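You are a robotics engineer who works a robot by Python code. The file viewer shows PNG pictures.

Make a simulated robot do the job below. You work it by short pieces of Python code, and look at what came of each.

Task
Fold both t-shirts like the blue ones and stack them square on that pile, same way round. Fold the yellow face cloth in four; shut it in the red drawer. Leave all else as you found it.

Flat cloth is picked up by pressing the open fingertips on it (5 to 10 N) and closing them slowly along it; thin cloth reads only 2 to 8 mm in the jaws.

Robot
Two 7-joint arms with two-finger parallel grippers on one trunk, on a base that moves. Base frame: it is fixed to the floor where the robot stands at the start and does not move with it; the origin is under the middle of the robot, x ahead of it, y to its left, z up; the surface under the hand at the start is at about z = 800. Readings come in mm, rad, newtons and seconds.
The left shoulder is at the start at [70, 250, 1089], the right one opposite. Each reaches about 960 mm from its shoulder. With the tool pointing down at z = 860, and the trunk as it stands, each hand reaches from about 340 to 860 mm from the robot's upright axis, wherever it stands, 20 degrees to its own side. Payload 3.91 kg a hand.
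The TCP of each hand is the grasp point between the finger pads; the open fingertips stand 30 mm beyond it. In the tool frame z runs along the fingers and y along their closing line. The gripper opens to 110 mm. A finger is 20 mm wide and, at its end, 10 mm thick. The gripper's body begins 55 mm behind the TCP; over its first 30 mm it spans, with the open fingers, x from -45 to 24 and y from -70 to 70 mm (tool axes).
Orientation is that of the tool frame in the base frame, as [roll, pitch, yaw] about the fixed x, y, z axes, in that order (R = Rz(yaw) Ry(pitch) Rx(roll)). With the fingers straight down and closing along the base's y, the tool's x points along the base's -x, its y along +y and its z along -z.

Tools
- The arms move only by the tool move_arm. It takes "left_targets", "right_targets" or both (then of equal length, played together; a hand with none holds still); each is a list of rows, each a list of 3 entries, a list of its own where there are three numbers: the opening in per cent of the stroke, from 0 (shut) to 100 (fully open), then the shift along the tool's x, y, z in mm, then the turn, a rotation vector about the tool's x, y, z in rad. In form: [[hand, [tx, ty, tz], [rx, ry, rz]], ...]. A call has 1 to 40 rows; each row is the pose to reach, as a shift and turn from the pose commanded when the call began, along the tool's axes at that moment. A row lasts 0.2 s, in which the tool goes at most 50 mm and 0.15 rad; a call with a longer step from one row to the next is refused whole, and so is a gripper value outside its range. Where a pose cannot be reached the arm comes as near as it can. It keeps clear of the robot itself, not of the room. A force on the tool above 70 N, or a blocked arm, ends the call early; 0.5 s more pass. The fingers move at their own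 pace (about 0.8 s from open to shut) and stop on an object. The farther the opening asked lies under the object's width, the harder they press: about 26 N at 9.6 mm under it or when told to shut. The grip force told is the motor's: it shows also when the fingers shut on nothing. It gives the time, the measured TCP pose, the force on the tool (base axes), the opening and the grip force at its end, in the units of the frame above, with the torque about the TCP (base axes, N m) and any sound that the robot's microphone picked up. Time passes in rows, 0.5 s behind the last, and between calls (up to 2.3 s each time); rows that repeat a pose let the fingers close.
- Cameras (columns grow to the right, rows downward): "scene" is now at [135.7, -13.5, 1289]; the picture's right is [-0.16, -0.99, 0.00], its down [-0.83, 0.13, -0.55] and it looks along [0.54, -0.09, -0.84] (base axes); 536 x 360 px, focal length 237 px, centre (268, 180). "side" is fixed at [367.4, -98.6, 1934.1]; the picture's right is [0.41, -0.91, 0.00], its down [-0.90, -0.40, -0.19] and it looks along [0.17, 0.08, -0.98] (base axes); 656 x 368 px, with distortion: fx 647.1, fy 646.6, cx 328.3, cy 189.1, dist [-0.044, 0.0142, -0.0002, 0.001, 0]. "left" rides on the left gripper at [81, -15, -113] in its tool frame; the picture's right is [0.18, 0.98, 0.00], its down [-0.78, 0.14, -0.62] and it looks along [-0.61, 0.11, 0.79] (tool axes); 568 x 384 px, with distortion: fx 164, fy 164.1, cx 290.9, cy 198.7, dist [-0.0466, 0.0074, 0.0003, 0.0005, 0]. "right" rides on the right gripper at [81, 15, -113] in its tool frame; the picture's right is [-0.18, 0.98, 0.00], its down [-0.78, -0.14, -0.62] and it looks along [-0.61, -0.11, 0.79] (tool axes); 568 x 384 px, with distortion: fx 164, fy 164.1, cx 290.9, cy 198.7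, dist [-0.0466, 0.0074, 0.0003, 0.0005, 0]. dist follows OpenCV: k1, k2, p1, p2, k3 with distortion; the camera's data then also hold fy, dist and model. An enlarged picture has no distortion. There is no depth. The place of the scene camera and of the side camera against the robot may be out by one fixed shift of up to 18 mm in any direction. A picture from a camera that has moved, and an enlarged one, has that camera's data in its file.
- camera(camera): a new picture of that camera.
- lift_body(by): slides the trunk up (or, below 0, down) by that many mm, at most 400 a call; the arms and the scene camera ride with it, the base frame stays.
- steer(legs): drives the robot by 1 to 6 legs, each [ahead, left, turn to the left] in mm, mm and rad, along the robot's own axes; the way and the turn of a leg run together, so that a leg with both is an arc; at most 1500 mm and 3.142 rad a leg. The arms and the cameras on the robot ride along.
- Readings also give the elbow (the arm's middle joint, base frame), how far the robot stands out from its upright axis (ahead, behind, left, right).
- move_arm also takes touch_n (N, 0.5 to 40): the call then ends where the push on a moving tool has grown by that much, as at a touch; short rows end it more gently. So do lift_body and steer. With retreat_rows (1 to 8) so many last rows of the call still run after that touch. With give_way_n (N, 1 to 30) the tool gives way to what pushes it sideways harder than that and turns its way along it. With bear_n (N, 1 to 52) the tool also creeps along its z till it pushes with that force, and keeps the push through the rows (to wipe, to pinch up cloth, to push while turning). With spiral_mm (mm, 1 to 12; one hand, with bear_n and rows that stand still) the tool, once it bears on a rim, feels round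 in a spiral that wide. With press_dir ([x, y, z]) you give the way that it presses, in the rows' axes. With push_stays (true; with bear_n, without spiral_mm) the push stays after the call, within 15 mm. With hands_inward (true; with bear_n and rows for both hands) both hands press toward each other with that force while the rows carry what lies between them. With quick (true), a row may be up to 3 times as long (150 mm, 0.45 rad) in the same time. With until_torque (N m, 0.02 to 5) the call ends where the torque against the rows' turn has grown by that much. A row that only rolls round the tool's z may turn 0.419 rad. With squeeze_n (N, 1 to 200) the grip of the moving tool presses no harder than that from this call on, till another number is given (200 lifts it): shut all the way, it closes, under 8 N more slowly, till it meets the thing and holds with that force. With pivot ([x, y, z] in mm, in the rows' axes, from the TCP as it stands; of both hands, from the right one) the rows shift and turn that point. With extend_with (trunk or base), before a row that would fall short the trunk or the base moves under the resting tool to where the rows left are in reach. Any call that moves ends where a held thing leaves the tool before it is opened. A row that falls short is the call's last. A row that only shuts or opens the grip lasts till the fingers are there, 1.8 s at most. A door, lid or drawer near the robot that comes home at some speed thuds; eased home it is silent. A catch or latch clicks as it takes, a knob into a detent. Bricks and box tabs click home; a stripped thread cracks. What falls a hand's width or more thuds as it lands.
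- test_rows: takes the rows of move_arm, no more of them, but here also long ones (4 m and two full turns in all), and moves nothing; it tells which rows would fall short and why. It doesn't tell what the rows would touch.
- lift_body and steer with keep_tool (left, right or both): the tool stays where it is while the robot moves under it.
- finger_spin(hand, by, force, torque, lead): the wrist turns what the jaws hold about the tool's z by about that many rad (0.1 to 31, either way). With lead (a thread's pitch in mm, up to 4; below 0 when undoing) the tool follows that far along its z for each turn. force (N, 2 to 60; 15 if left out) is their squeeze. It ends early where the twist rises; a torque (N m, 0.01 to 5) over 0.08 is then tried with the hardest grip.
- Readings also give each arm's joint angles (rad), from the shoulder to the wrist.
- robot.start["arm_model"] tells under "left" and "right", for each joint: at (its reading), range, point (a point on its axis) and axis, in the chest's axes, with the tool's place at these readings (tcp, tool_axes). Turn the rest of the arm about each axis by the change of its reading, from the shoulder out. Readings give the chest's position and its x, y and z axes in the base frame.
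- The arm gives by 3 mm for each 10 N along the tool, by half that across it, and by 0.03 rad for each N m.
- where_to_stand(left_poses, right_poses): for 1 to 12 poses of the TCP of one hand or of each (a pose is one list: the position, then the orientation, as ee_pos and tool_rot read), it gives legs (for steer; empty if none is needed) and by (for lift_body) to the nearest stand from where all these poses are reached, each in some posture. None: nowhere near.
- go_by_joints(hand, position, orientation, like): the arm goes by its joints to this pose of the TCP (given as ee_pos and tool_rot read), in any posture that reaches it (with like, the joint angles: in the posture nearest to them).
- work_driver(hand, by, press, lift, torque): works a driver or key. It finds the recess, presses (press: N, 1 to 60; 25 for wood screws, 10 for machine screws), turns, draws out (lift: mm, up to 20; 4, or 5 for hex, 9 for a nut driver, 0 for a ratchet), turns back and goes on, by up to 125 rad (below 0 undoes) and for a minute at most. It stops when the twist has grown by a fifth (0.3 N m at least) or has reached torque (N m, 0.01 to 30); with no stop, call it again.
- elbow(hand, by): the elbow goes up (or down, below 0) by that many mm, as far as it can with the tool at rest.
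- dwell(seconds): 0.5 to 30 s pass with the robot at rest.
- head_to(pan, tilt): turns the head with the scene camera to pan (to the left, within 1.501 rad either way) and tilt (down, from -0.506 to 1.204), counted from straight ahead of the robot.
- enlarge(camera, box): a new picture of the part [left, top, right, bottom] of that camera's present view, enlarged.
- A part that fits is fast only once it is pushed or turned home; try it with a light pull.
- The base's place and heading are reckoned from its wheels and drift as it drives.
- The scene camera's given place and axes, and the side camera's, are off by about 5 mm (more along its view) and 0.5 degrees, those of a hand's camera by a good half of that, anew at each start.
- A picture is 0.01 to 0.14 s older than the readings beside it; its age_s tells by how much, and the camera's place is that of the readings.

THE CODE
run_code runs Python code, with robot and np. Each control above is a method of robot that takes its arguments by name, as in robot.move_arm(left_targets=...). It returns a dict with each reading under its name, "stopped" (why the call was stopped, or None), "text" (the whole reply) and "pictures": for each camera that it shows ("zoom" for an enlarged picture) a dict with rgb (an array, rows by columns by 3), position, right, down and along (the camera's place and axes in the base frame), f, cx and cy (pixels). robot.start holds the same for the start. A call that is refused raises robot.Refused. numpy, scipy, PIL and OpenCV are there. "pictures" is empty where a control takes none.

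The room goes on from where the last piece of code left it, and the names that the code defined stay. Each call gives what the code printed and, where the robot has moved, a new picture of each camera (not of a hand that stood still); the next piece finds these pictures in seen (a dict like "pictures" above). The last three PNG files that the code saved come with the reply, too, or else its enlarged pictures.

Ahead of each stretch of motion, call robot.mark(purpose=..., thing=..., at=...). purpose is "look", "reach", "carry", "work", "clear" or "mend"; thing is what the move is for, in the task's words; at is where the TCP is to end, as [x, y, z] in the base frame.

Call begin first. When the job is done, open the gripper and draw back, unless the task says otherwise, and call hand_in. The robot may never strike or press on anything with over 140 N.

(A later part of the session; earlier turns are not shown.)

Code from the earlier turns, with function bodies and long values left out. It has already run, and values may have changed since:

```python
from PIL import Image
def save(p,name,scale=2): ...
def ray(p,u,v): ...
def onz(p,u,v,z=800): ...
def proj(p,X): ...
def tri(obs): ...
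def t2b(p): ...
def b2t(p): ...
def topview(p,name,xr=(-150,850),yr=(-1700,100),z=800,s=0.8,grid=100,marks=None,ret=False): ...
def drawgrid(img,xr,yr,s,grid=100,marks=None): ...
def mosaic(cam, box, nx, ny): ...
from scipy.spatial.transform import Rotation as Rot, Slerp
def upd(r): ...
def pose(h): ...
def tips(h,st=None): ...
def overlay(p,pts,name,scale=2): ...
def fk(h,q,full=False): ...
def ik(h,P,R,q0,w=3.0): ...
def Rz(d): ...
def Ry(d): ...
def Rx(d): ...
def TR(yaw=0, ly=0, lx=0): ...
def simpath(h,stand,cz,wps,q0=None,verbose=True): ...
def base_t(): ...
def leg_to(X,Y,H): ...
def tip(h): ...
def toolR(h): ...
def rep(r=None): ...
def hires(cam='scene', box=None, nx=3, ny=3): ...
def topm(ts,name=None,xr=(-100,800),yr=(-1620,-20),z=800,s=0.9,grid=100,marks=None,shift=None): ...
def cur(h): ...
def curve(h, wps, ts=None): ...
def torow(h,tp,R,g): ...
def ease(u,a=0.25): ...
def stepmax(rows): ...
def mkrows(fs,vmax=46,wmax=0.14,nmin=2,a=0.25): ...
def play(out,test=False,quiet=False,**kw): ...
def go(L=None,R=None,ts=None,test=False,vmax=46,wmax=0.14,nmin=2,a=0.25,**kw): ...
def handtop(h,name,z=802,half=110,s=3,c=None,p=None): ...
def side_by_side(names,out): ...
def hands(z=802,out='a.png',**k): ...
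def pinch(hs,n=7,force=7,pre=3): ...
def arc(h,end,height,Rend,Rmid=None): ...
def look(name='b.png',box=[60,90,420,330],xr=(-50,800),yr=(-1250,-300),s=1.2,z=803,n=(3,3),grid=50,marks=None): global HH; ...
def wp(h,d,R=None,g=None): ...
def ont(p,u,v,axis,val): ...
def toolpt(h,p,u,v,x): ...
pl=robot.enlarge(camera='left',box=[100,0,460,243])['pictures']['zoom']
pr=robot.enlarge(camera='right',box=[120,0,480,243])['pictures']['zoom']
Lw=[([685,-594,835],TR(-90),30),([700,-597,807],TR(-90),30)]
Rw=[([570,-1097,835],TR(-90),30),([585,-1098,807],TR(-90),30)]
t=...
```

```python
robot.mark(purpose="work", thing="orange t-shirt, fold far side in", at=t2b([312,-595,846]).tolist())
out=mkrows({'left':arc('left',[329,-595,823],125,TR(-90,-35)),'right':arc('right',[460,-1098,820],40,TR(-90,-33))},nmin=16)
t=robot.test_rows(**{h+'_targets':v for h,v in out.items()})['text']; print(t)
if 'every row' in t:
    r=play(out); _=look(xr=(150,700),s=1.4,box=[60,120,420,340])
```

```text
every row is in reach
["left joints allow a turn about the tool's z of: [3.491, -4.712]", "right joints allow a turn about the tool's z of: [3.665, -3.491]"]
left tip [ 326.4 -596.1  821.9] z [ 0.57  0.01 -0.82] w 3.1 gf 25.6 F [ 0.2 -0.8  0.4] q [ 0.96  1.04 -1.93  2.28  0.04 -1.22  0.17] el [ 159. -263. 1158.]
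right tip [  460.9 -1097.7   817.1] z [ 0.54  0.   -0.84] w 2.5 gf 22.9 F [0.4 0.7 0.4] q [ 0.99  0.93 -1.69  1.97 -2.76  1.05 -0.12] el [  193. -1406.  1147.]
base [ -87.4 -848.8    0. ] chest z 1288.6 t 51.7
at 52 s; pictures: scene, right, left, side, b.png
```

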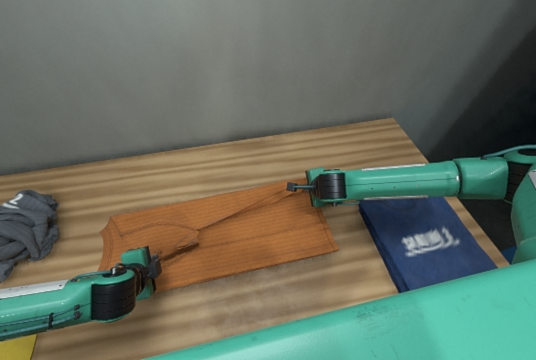

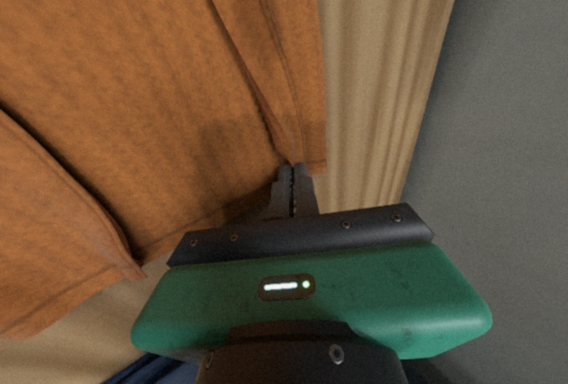

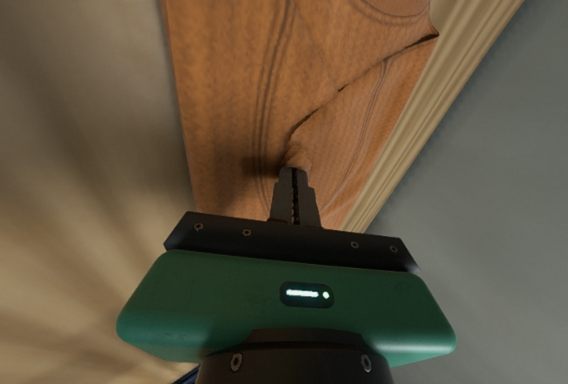

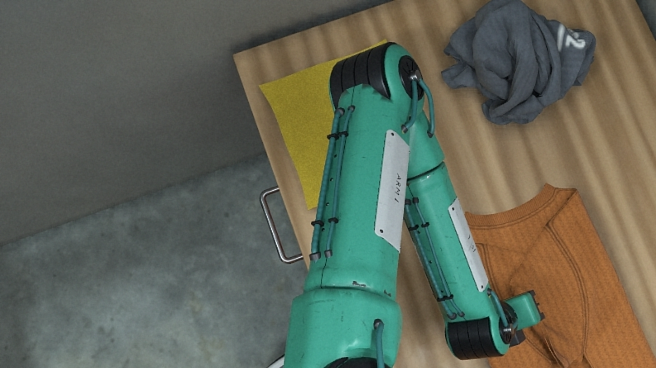

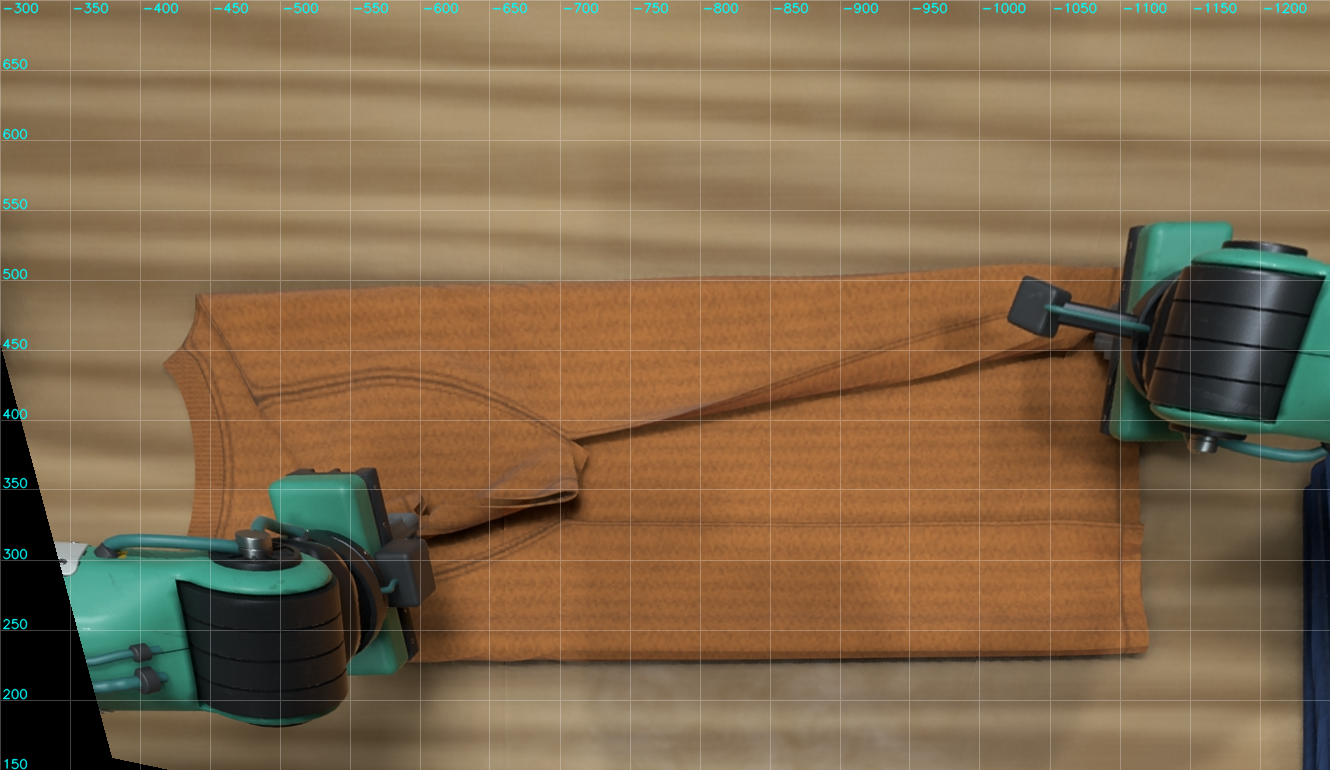

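```python
def safe_go(L=None,R=None,ts=None,vmax=46,wmax=0.14,nmin=2,a=0.25,**kw):
    fs={h:curve(h,w,ts) for h,w in(('left',L),('right',R)) if w}
    out=mkrows(fs,vmax,wmax,nmin,a)
    return safe_play(out,**kw)
def safe_play(out,**kw):
    t=robot.test_rows(**{h+'_targets':v for h,v in out.items()})['text']
    if 'every row' not in t:
        raise RuntimeError(t)
    return play(out,**kw)
robot.mark(purpose="clear", thing="orange t-shirt", at=t2b([280,-595,890]).tolist())
L=[wp('left',[0,0,2],g=14),wp('left',[-40,0,0],TR(-90,-25),g=14),wp('left',[-55,0,40],TR(-90,-5),g=10)]
R_=[wp('right',[0,0,2],g=14),wp('right',[-50,0,0],TR(-90,-25),g=14),wp('right',[-65,0,50],TR(-90,-5),g=30)]
r=safe_go(L=L,R=R_,ts=[0.28,0.64,1],nmin=11,a=0.1)
_=look(xr=(150,700),s=1.4,box=[60,120,420,340])
```

```text
["left joints allow a turn about the tool's z of: [3.142, -3.316]", "right joints allow a turn about the tool's z of: [4.189, -2.793]"]
left tip [ 271.1 -596.2  861.9] z [ 0.09 -0.01 -1.  ] w 11.1 gf 0.1 F [0.  0.  0.4] q [ 1.19  1.08 -1.89  2.34  0.87 -1.23 -0.14] el [ 172. -255. 1208.]
right tip [  395.5 -1096.8   867.5] z [ 0.09 -0.   -1.  ] w 33.2 gf 0.0 F [ 0.3  0.1 -0.1] q [ 1.19  0.95 -1.68  2.03 -2.06  1.26 -0.39] el [  209. -1413.  1194.]
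base [ -87.4 -848.8    0. ] chest z 1289.3 t 60.1
at 60 s; pictures: scene, right, left, side, b.png
```

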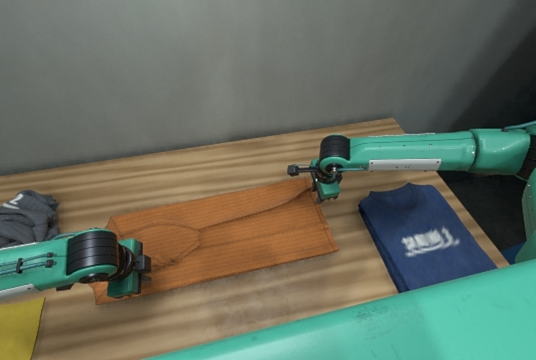

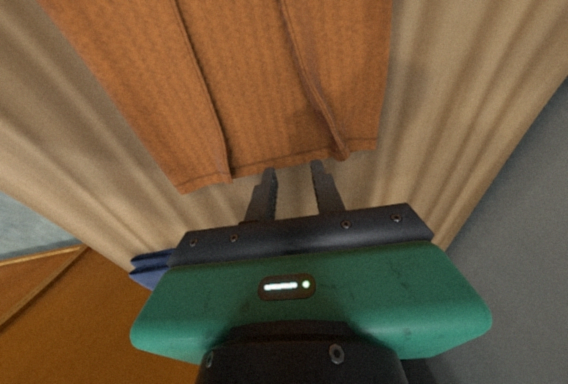

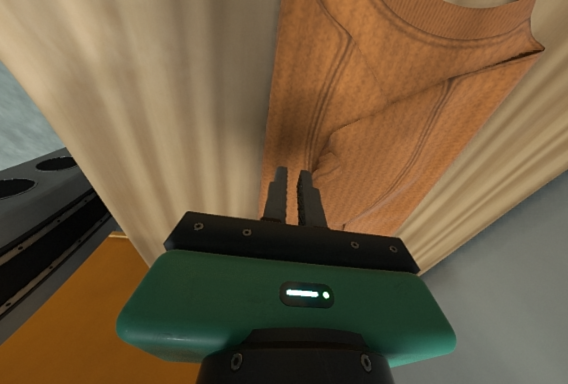

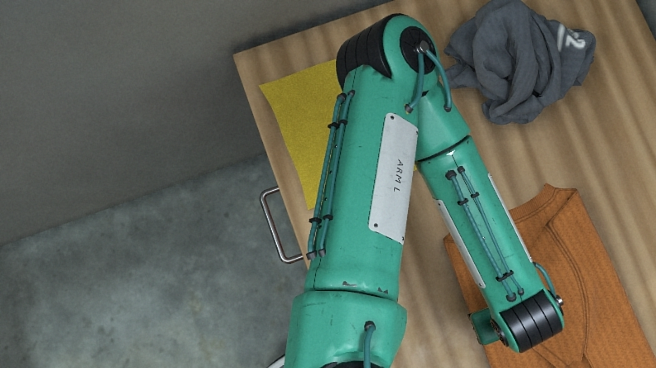

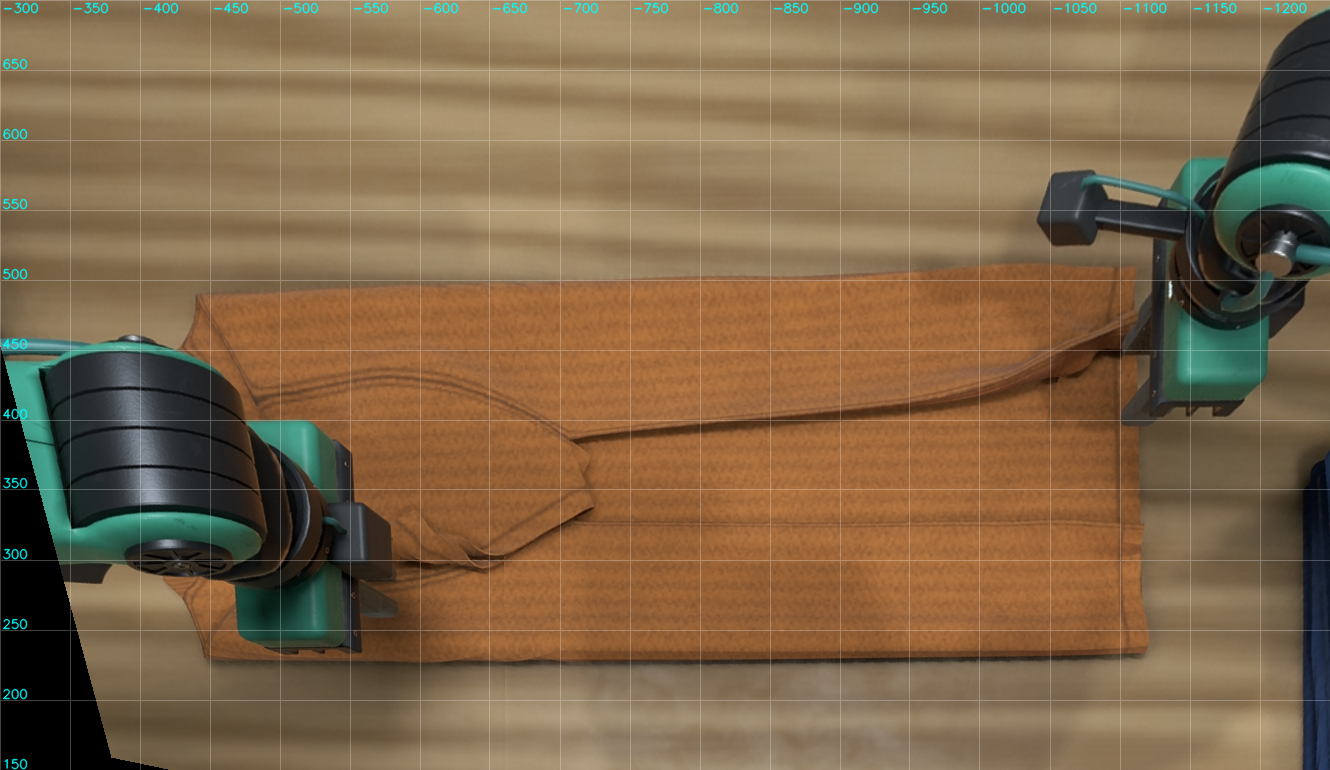

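```python
robot.mark(purpose="mend", thing="orange t-shirt, turned-back edges", at=t2b([270,-594,845]).tolist())
L=[([352,-594,850],TR(-90),3),([368,-594,813],TR(-90),0),([320,-594,813],TR(-90),0),([274,-594,814],TR(-90),0),([265,-610,865],TR(-90),0)]
R_=[([485,-1100,850],TR(-90),5),([498,-1100,810],TR(-90),0),([460,-1100,809],TR(-90),0),([420,-1100,809],TR(-90),0),([400,-1110,865],TR(-90),0)]
r=safe_go(L=L,R=R_,ts=[0.22,0.4,0.6,0.8,1],nmin=18,a=0.08)
_=look(xr=(150,700),s=1.4,box=[60,120,420,340])
```

```text
["left joints allow a turn about the tool's z of: [3.142, -3.316]", "right joints allow a turn about the tool's z of: [3.665, -2.443]"]
left tip [ 265.3 -610.5  865.1] z [ 0.01  0.01 -1.  ] w 0.0 gf 20.2 F [ 0.1 -0.4  0.4] q [ 1.23  1.02 -1.9   2.32  0.98 -1.27 -0.14] el [ 194. -268. 1208.]
right tip [  399.9 -1110.5   864.4] z [-0. -0. -1.] w 0.0 gf 21.2 F [0.1 0.1 0. ] q [ 1.2   0.94 -1.67  1.96 -1.94  1.29 -0.5 ] el [  211. -1412.  1196.]
base [ -87.4 -848.8    0. ] chest z 1289.3 t 64.2
at 64 s; pictures: scene, right, left, side, b.png
```

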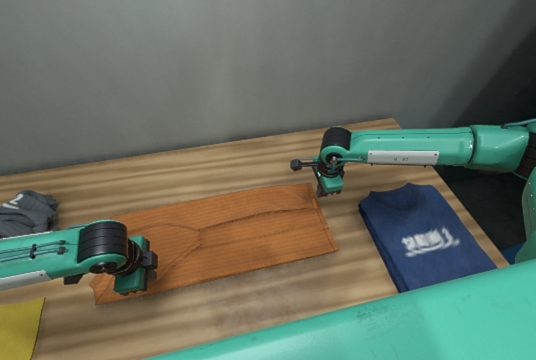

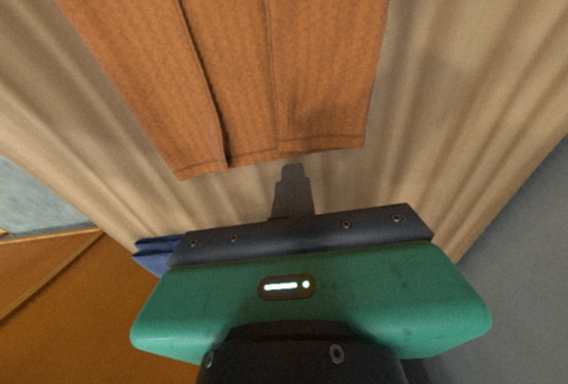

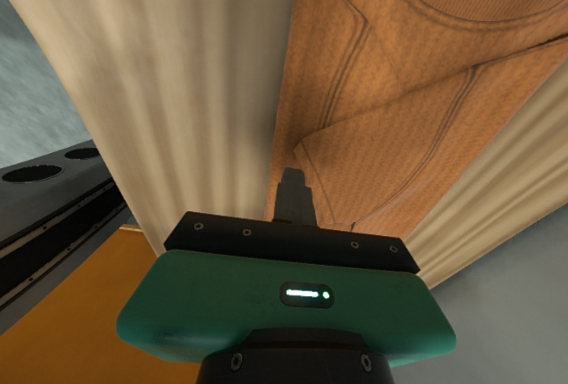

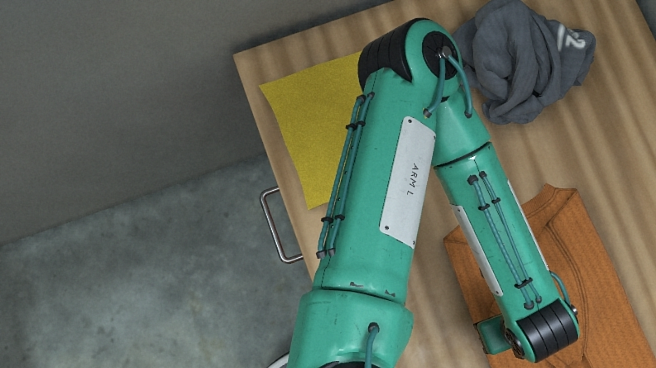

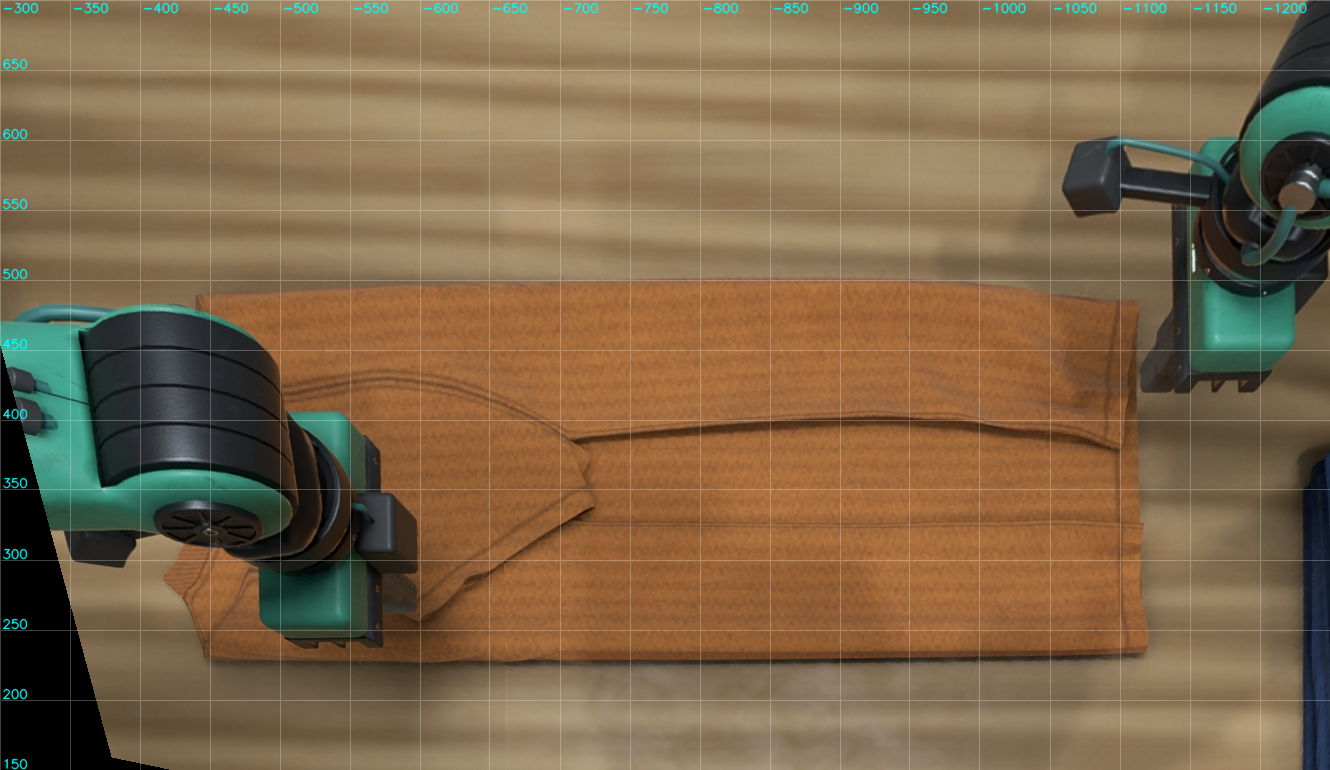

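```python
pr=robot.enlarge(camera='right',box=[120,0,480,243])['pictures']['zoom']; handtop('right','a.png',c=[365,-1040],half=170,s=2.5,p=pr,z=806)
Lw=[([420,-850,900],TR(-140),20),([460,-1088,830],TR(-180),33)]; Rw=[([300,-1105,880],TR(-140),20),([272,-1090,830],TR(-180),33)]
go(L=Lw,R=Rw,ts=[0.5,1],test=True)
for stA in [(-87,-849,0),(-130,-900,0)]:
    print(stA)
    ql=simpath('left',stA,1289,[([420,-850,900],TR(-140)),([460,-1088,802],TR(-180)),([460,-960,940],TR(-180,0,-12))])
    qr=simpath('right',stA,1289,[([300,-1105,880],TR(-140)),([272,-1090,802],TR(-180)),([272,-960,940],TR(-180,0,-12))])
for stB in [(-150,-560,0),(-150,-620,0)]:
    print(stB)
    simpath('left',stB,1289,[([460,-660,940],TR(-180,0,-12)),([460,-480,820],TR(-180,0,-35)),([460,-470,805],TR(-180))],q0=ql)
    simpath('right',stB,1289,[([272,-660,940],TR(-180,0,-12)),([272,-480,820],TR(-180,0,-35)),([272,-470,805],TR(-180))],q0=qr)
```

```text
every row is in reach
(-87, -849, 0)
left [ 420 -850  900] err 0.0 [ 1.35  0.31 -1.75  1.71  1.32 -1.36 -1.  ] elbow [ 356. -494. 1201.]
left [  460 -1088   802] err 1.0 [ 1.07 -0.38 -1.59  0.72  1.13 -1.34 -1.99] elbow [ 298. -766. 1115.]
left [ 460 -960  940] err 0.0 [ 1.17  0.14 -1.4   1.5   1.22 -1.44 -1.83] elbow [ 348. -562. 1137.]
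right [  300 -1105   880] err 0.0 [ 1.06  1.06 -1.6   2.24 -2.07  1.36  0.54] elbow [  164. -1439.  1187.]
right [  272 -1090   802] err 0.0 [ 0.83  0.99 -1.57  2.17 -2.27  1.31  1.27] elbow [  152. -1423.  1131.]
right [ 272 -960  940] err 0.0 [ 1.08  0.53 -1.52  2.24 -1.99  1.88  1.69] elbow [  295. -1283.  1126.]
(-130, -900, 0)
left [ 420 -850  900] err 0.0 [ 1.36  0.41 -1.74  1.66  1.35 -1.34 -1.15] elbow [ 302. -510. 1208.]
left [  460 -1088   802] err 0.0 [ 1.18 -0.3  -1.77  0.73  1.37 -1.25 -2.04] elbow [ 283. -786. 1143.]
left [ 460 -960  940] err 0.0 [ 1.35  0.24 -1.61  1.45  1.44 -1.26 -1.92] elbow [ 320. -575. 1202.]
right [  300 -1105   880] err 0.0 [ 1.09  0.89 -1.57  2.12 -2.03  1.42  0.57] elbow [  174. -1447.  1166.]
right [  272 -1090   802] err 0.0 [ 0.86  0.83 -1.53  2.05 -2.22  1.38  1.28] elbow [  153. -1431.  1105.]
right [ 272 -960  940] err 0.0 [ 1.1   0.39 -1.49  2.06 -1.98  1.89  1.63] elbow [  275. -1283.  1122.]
(-150, -560, 0)
left [ 460 -660  940] err 0.0 [ 1.35  0.12 -1.6   1.3   1.46 -1.26 -1.97] elbow [ 306. -281. 1201.]
left [ 460 -480  820] err 0.0 [ 0.99  0.59 -1.43  1.39  1.65 -0.9  -2.56] elbow [ 206. -105. 1104.]
left [ 460 -470  805] err 0.0 [ 1.18  0.38 -1.68  1.35  1.26 -1.26 -2.1 ] elbow [ 266. -178. 1145.]
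right [ 272 -660  940] err 0.0 [ 1.12  0.5  -1.47  2.07 -1.98  1.86  1.54] elbow [ 242. -983. 1134.]
right [ 272 -480  820] err 0.0 [ 1.01 -0.19 -1.73  1.26 -2.1   1.99  1.54] elbow [ 245. -714. 1081.]
right [ 272 -470  805] err 0.0 [ 0.92  0.12 -1.57  1.63 -2.21  1.54  1.52] elbow [ 236. -838. 1050.]
(-150, -620, 0)
left [ 460 -660  940] err 0.0 [ 1.35  0.26 -1.6   1.42  1.46 -1.26 -1.99] elbow [ 298. -285. 1203.]
left [ 460 -480  820] err 0.0 [ 0.97  0.69 -1.4   1.39  1.72 -0.93 -2.67] elbow [ 185. -132. 1112.]
left [ 460 -470  805] err 0.0 [ 1.16  0.51 -1.64  1.41  1.25 -1.26 -2.18] elbow [ 246. -193. 1146.]
right [ 272 -660  940] err 0.0 [ 1.12  0.34 -1.48  1.98 -1.98  1.88  1.6 ] elbow [ 263. -983. 1125.]
right [ 272 -480  820] err 0.0 [ 1.   -0.36 -1.74  1.03 -2.1   1.96  1.48] elbow [ 225. -710. 1091.]
right [ 272 -470  805] err 0.0 [ 0.93 -0.03 -1.57  1.48 -2.21  1.53  1.52] elbow [ 236. -838. 1051.]
at 64 s; pictures: scene, side, a.png
```

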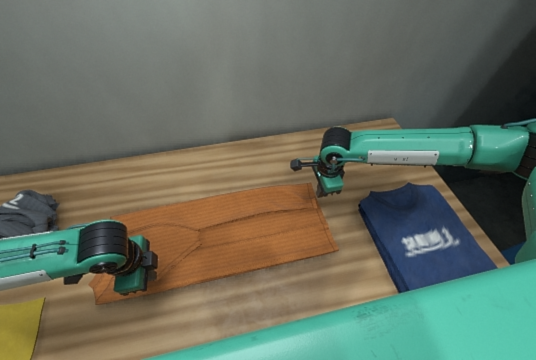

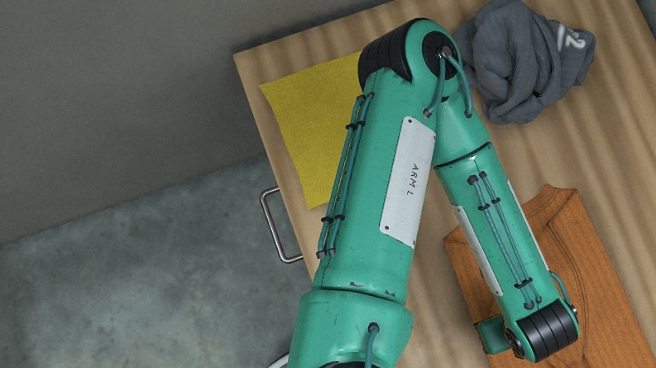

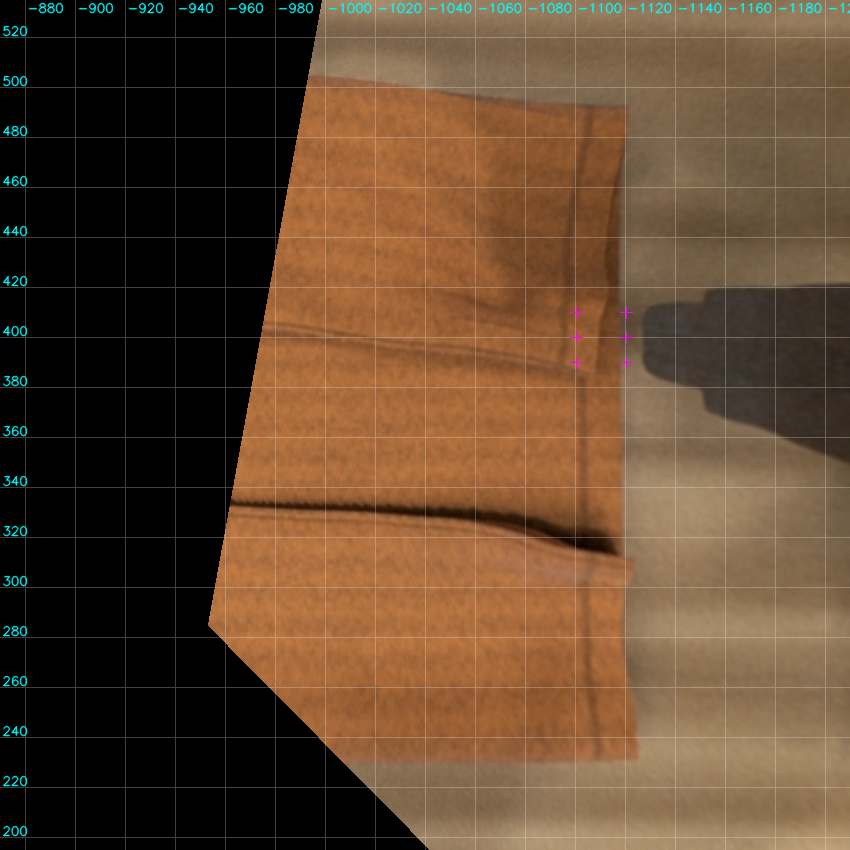

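```python
robot.mark(purpose="reach", thing="orange t-shirt, hem corners", at=t2b([456,-1095,835]).tolist())
Lw=[([410,-830,900],TR(-135),20),([456,-1075,850],TR(-178),33),([456,-1095,812],TR(-180),33)]
Rw=[([300,-1105,880],TR(-135),20),([270,-1097,850],TR(-178),33),([270,-1096,812],TR(-180),33)]
safe_go(L=Lw,R=Rw,ts=[0.42,0.88,1])
r=pinch(['left','right'],n=6)
hands(z=806)
```

```text
["left joints allow a turn about the tool's z of: [1.047, -4.887]", "right joints allow a turn about the tool's z of: [2.618, -4.712]"]
left tip [  454.9 -1094.6   815.5] z [-0.01 -0.01 -1.  ] w 37.0 gf 0.1 F [0.3 0.1 0.1] q [ 1.2  -0.38 -1.81  0.79  1.4  -1.26 -1.9 ] el [ 320. -765. 1154.]
right tip [  269.8 -1097.2   812.2] z [-0.01  0.   -1.  ] w 35.9 gf 0.0 F [-0.1  0.1  0.2] q [ 0.89  1.02 -1.62  2.2  -2.25  1.3   1.28] el [  152. -1430.  1146.]
base [ -87.4 -848.8    0. ] chest z 1289.0 t 69.4
["left joints allow a turn about the tool's z of: [1.047, -3.665]", "right joints allow a turn about the tool's z of: [2.618, -4.712]"]
left tip [  454.5 -1094.5   805.5] z [-0.  0. -1.] w 4.2 gf 24.3 F [0.1 1.1 7.5] q [ 1.18 -0.4  -1.82  0.74  1.38 -1.25 -1.92] el [ 313. -772. 1147.]
right tip [  269.3 -1096.4   804.8] z [-0.  0. -1.] w 2.3 gf 21.6 F [-0.9  1.1  7.2] q [ 0.87  1.02 -1.62  2.19 -2.27  1.29  1.28] el [  153. -1428.  1142.]
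base [ -87.5 -848.7    0. ] chest z 1289.2 t 74.8
at 75 s; pictures: scene, right, left, side, left.png, right.png, a.png
```

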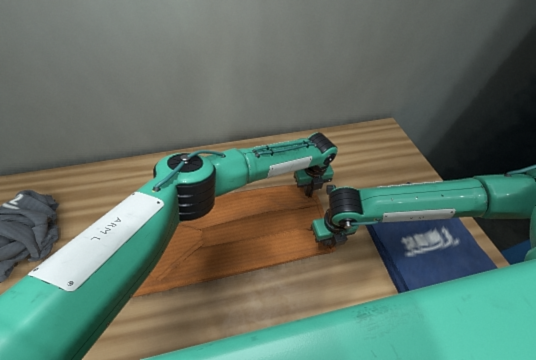

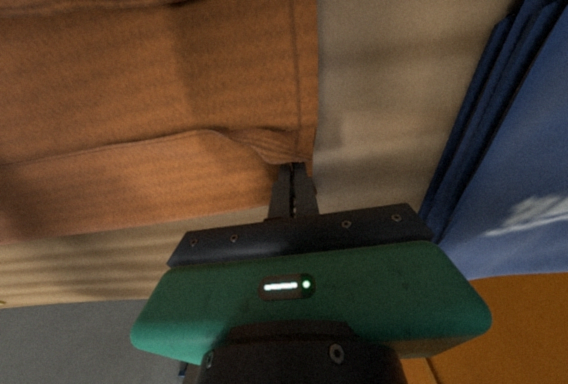

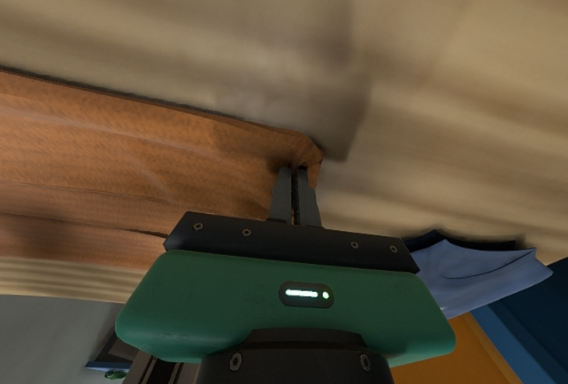

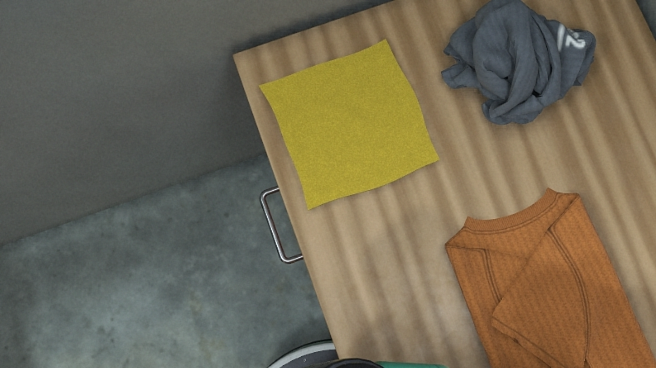

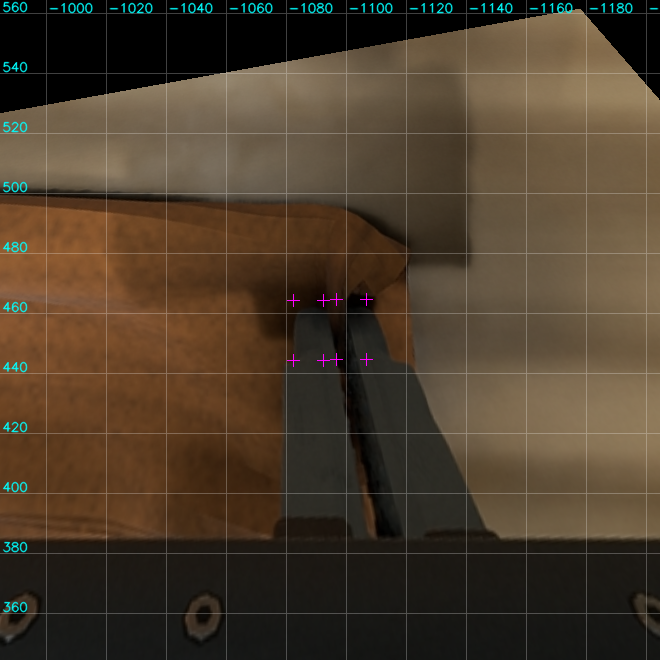

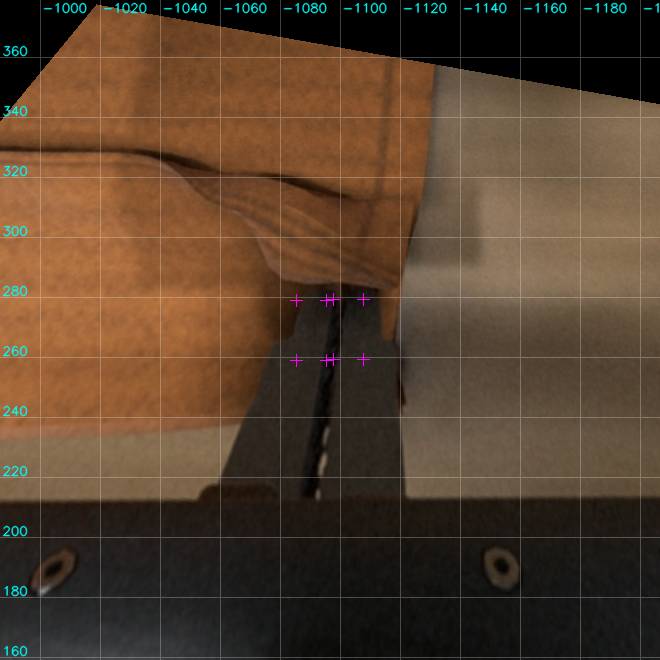

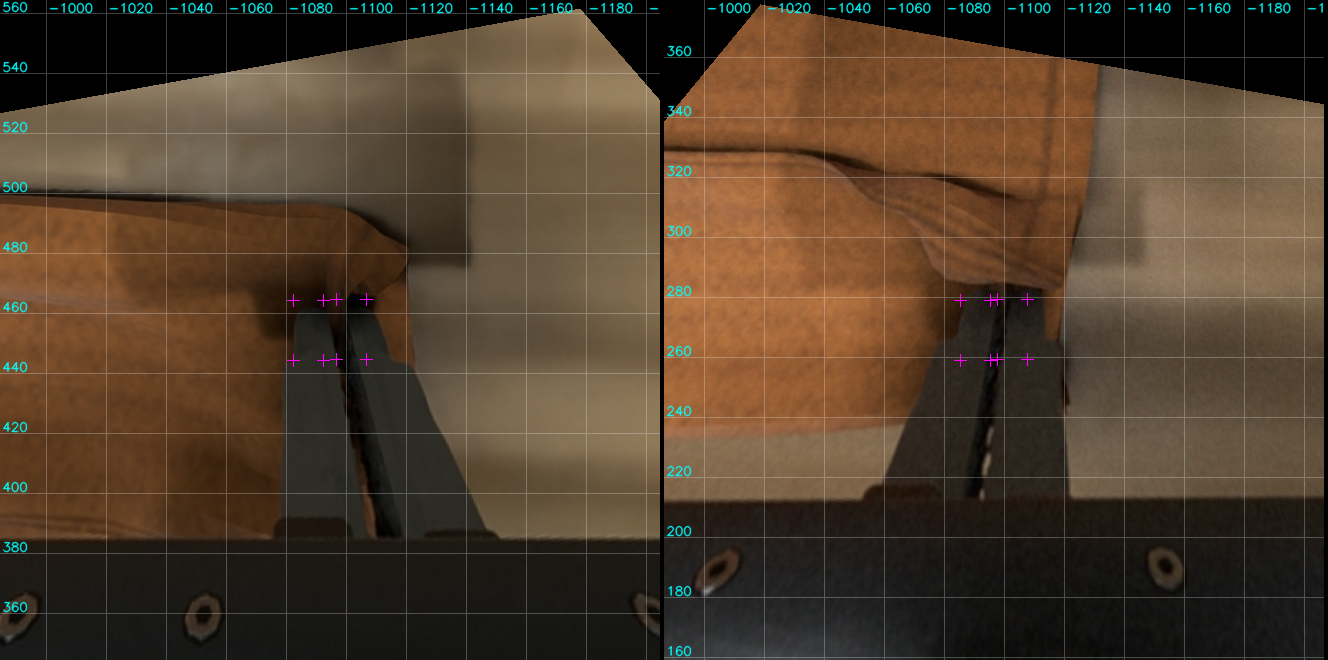

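```python
def hands(z=802,out='a.png',**k):
    ims=[]
    for h in('left','right'):
        p=robot.enlarge(camera=h,box=[150,60,440,256])['pictures']['zoom']
        half=k.get('half',110); s=k.get('s',3); t=tip(h); xr=(t[0]-half,t[0]+half); yr=(t[1]-half,t[1]+half)
        ims.append(drawgrid(topm(p,None,xr=xr,yr=yr,z=z,s=s),xr,yr,s,20,[b2t(x) for x in tips(h)]))
    H=min(i.shape[0] for i in ims); Image.fromarray(np.hstack([i[:H] for i in ims])).save(out)
def zooms(specs,out='a.png'):
    ims=[np.asarray(robot.enlarge(camera=c,box=b)['pictures']['zoom']['rgb']).astype(np.uint8) for c,b in specs]
    H=max(i.shape[0] for i in ims); Image.fromarray(np.hstack([np.pad(i,((0,H-i.shape[0]),(0,4),(0,0))) for i in ims])).save(out)
robot.mark(purpose="work", thing="orange t-shirt, fold hem to collar", at=t2b([456,-470,850]).tolist())
r=safe_go(L=[wp('left',[0,35,65],TR(-180,0,-5))],R=[wp('right',[0,35,65],TR(-180,0,-5))],nmin=5)
zooms([('left',[200,90,390,220]),('right',[200,90,390,220]),('scene',[280,160,380,260])])
```

```text
["left joints allow a turn about the tool's z of: [1.222, -4.887]", "right joints allow a turn about the tool's z of: [1.92, -4.712]"]
left tip [  453.7 -1058.7   867.7] z [ 0.  -0.1 -1. ] w 4.2 gf 24.3 F [ 0.1 -0.5  0.3] q [ 1.28 -0.17 -1.74  1.14  1.37 -1.25 -1.78] el [ 355. -688. 1174.]
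right tip [  269.6 -1062.    867.4] z [-0.   -0.09 -1.  ] w 2.3 gf 20.8 F [ 0.1  0.1 -0.1] q [ 0.96  0.91 -1.57  2.3  -2.19  1.55  1.42] el [  193. -1401.  1138.]
base [ -87.4 -848.8    0. ] chest z 1289.1 t 76.6
at 77 s; pictures: scene, right, left, side, a.png
```

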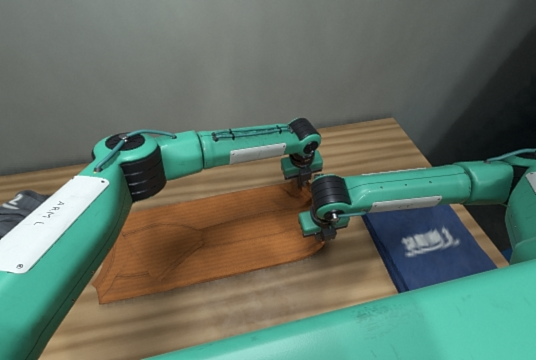

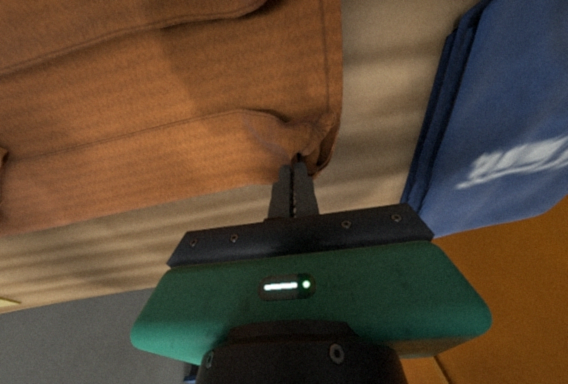

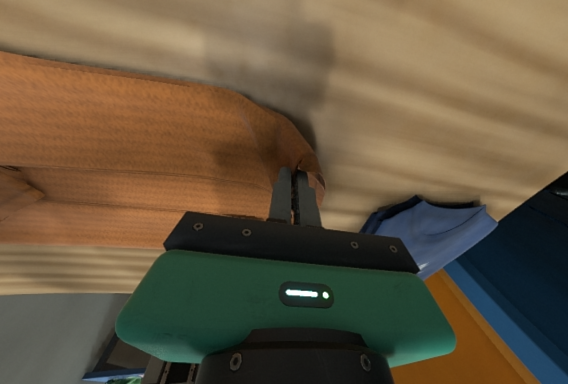

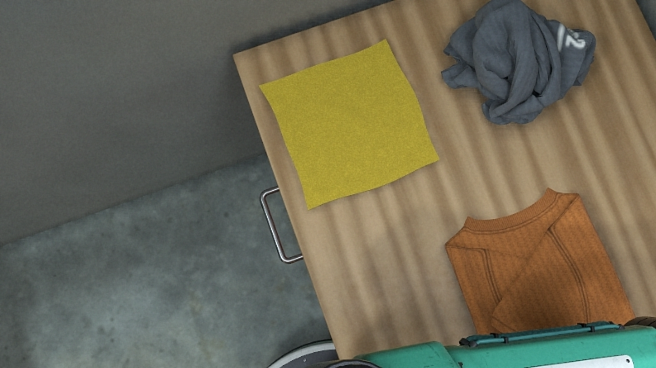

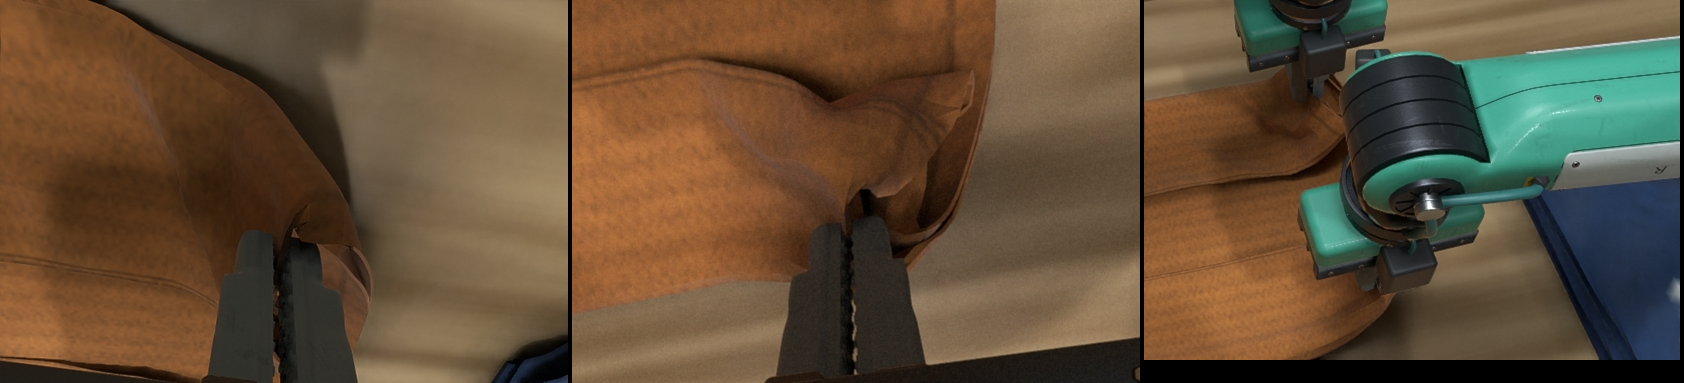

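```python
robot.mark(purpose="mend", thing="orange t-shirt, hem corners", at=t2b([473,-1098,850]).tolist())
L=[([455,-1095,809],TR(-180),0),([455,-1095,809],TR(-180),38),([465,-1097,835],TR(-180,0,5),46)]
R_=[([269,-1097,808],TR(-180),0),([269,-1097,808],TR(-180),38),([258,-1099,835],TR(-180,0,5),46)]
r=safe_go(L=L,R=R_,ts=[0.38,0.75,1],nmin=12,a=0.08)
hands(z=806,half=110)
```

```text
Traceback (most recent call last):
  File "code31", line 5, in <module>
    r=safe_go(L=L,R=R_,ts=[0.38,0.75,1],nmin=12,a=0.08)
  File "code26", line 5, in safe_go
    return safe_play(out,**kw)
  File "code26", line 9, in safe_play
    raise RuntimeError(t)
RuntimeError: left hand would fall short: row 10, 11, 12 (row 10: joint 2 at its end (1 is at the shoulder); short by 7.0 mm and 0.052 rad; the last pose is in reach with the trunk moved by -150.0 mm; with extend_with the robot looks for a place from which the rows are in reach)
at 77 s; pictures: scene, side
```

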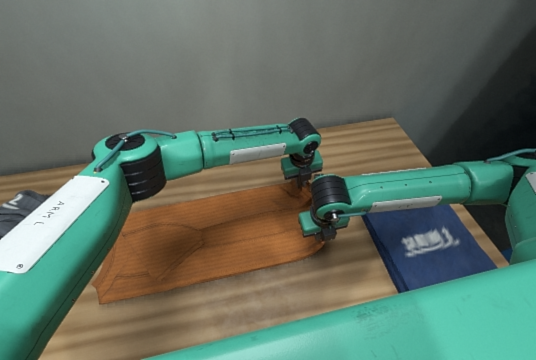

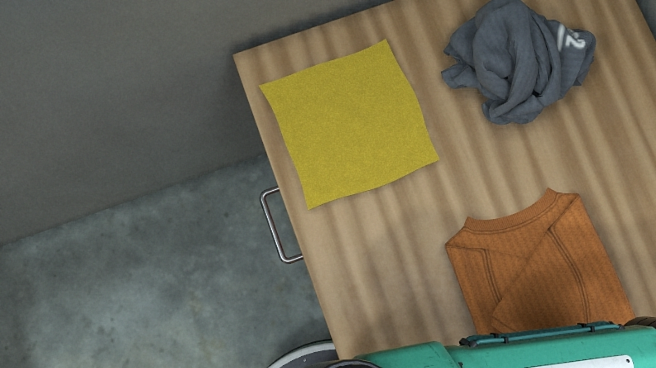

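```python
rep(robot.steer(legs=[leg_to(-105,-960,0)],keep_tool='both'))
r=safe_go(L=L,R=R_,ts=[0.38,0.75,1],nmin=12,a=0.08)
hands(z=806,half=110)
```

```text
left tip [  454.4 -1055.6   867.4] z [ 0.  -0.1 -1. ] w 4.2 gf 24.3 F [ 0.  -0.3  0.4] q [ 1.32  0.09 -1.76  1.38  1.38 -1.22 -1.8 ] el [ 351. -690. 1186.]
right tip [  269.8 -1057.8   867.4] z [-0.   -0.09 -1.  ] w 2.3 gf 21.3 F [0.3 0.  0. ] q [ 0.97  0.58 -1.56  2.15 -2.16  1.67  1.57] el [  248. -1409.  1094.]
base [-1.083e+02 -9.591e+02 -5.000e-01] chest z 1288.6 t 79.7
["left joints allow a turn about the tool's z of: [1.047, -5.236]", "right joints allow a turn about the tool's z of: [2.269, -4.887]"]
left tip [  464.9 -1097.2   834.7] z [-0.    0.09 -1.  ] w 50.2 gf 0.1 F [ 0.1 -0.4  0.5] q [ 1.28 -0.15 -1.81  1.06  1.37 -1.35 -1.86] el [ 338. -784. 1171.]
right tip [  258.5 -1098.9   834.9] z [ 0.    0.08 -1.  ] w 49.8 gf 0.1 F [-0.   0.1  0. ] q [ 0.88  0.79 -1.55  2.2  -2.24  1.4   1.44] el [  188. -1477.  1101.]
base [-1.083e+02 -9.591e+02 -5.000e-01] chest z 1288.6 t 87.7
at 88 s; pictures: scene, right, left, side, a.png
```

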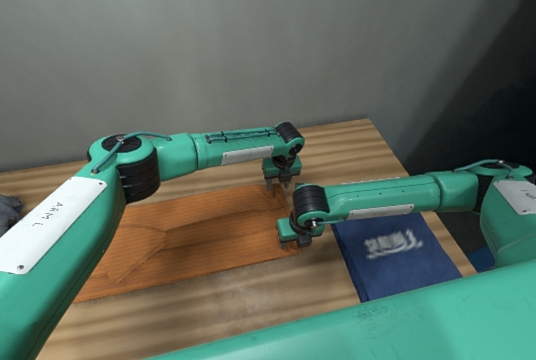

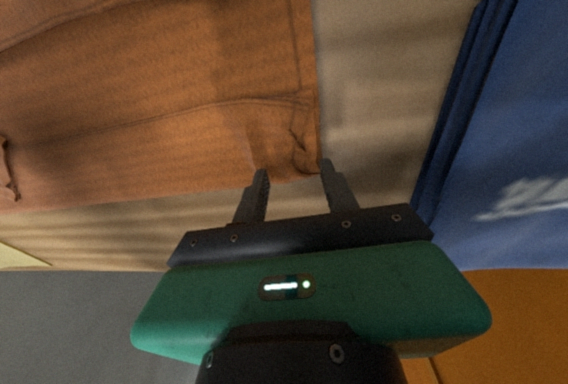

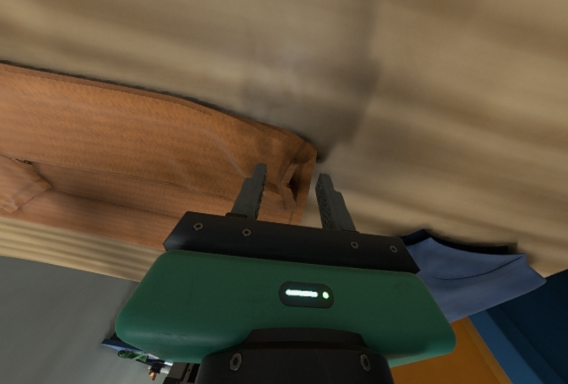

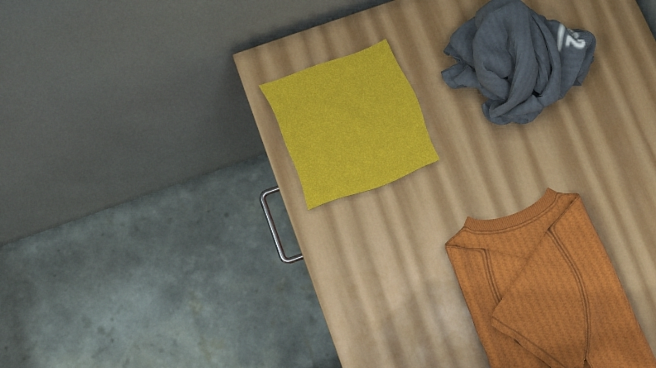

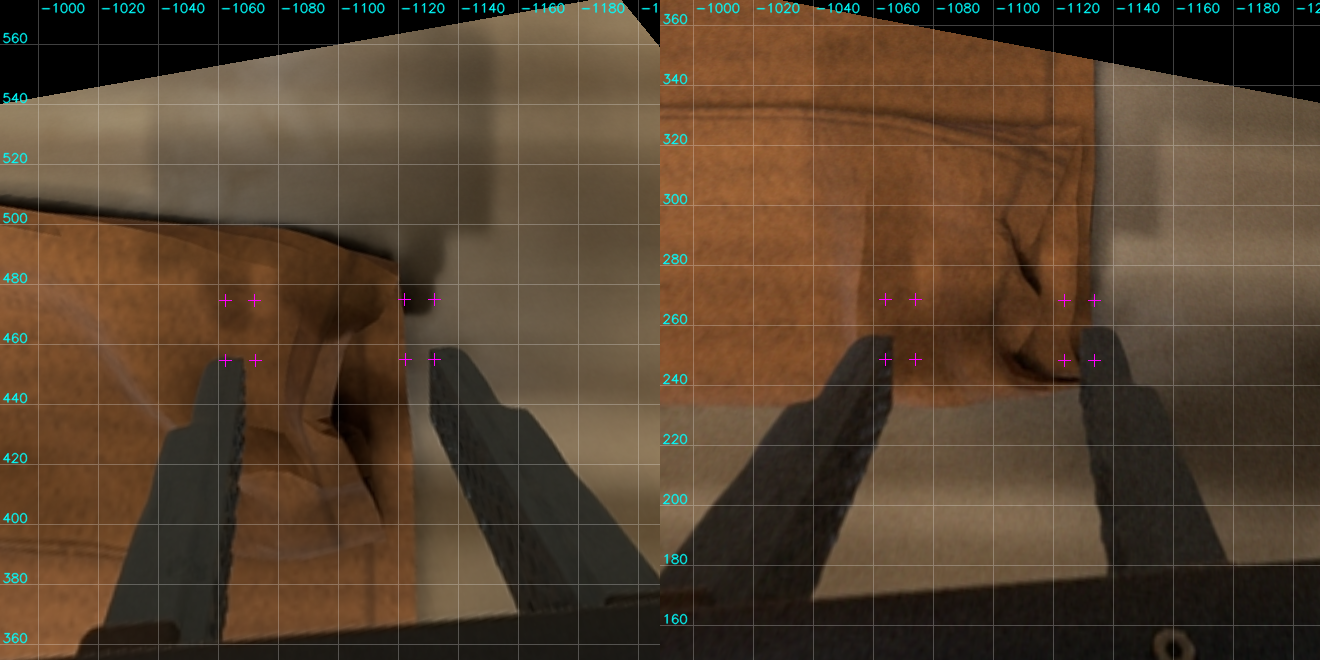

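```python
def leanR(yaw,d,deg):
    d=np.array([d[0],d[1],0.]); d/=np.linalg.norm(d)
    return Rot.from_rotvec(np.cross([0,0,1.],d)*np.radians(deg)).as_matrix()@TR(yaw)
def dozepose(C,yaw,d,w,t,extra=0.7,pmax=14):
    d=np.array([d[0],d[1],0.]); d/=np.linalg.norm(d)
    ph=min(np.degrees(np.arctan(t/(w+10)))+extra,pmax); e=d*np.cos(np.radians(ph))-np.array([0,0,1.])*np.sin(np.radians(ph))
    return (np.array(C,float)+e*w/2,leanR(yaw,d,ph),w/1.1)
def doze(specs,force=6,n=8,pre=3,wend=8):
    # specs: hand -> (yaw, outward direction, opening mm, stack thickness); the hand already hovers at the start pose
    out={}
    for h,(yaw,d,w0,t) in specs.items():
        p0=tip(h); C=p0-(dozepose([0,0,0],yaw,d,w0,t)[0])
        rows=[torow(h,*dozepose(C,yaw,d,w0,t))]*pre
        for i in range(n): rows.append(torow(h,*dozepose(C,yaw,d,w0+(wend-w0)*(i+1)/n,t)))
        last=rows[-1]; rows+= [[0,last[1],last[2]]]*2
        out[h]=rows
    return safe_play(out,bear_n=force)
robot.mark(purpose="reach", thing="orange t-shirt, hem corners", at=t2b([466,-1090,835]).tolist())
dn=(0,-1)
safe_go(L=[dozepose([467,-1078,813],-180,dn,50,4.8)],R=[dozepose([260,-1087,813],-180,dn,50,4.8)],quiet=True)
r=doze({'left':(-180,dn,50,4.8),'right':(-180,dn,50,4.8)})
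zooms([('left',[200,90,390,220]),('right',[200,90,390,220])])
```

```text
["left joints allow a turn about the tool's z of: [1.047, -5.061]", "right joints allow a turn about the tool's z of: [2.618, -4.887]"]
left tip [  466.8 -1082.1   805. ] z [ 0.    0.24 -0.97] w 7.1 gf 14.3 F [ 0.6 -2.4  5. ] q [ 1.24 -0.23 -1.88  0.91  1.36 -1.42 -1.91] el [ 326. -818. 1159.]
right tip [  259.3 -1091.1   803.5] z [ 0.    0.24 -0.97] w 6.9 gf 20.9 F [-0.6 -2.3  5.9] q [ 0.79  0.85 -1.53  2.14 -2.25  1.17  1.33] el [  160. -1493.  1093.]
base [-1.083e+02 -9.591e+02 -5.000e-01] chest z 1288.5 t 91.4
at 91 s; pictures: scene, right, left, side, a.png
```

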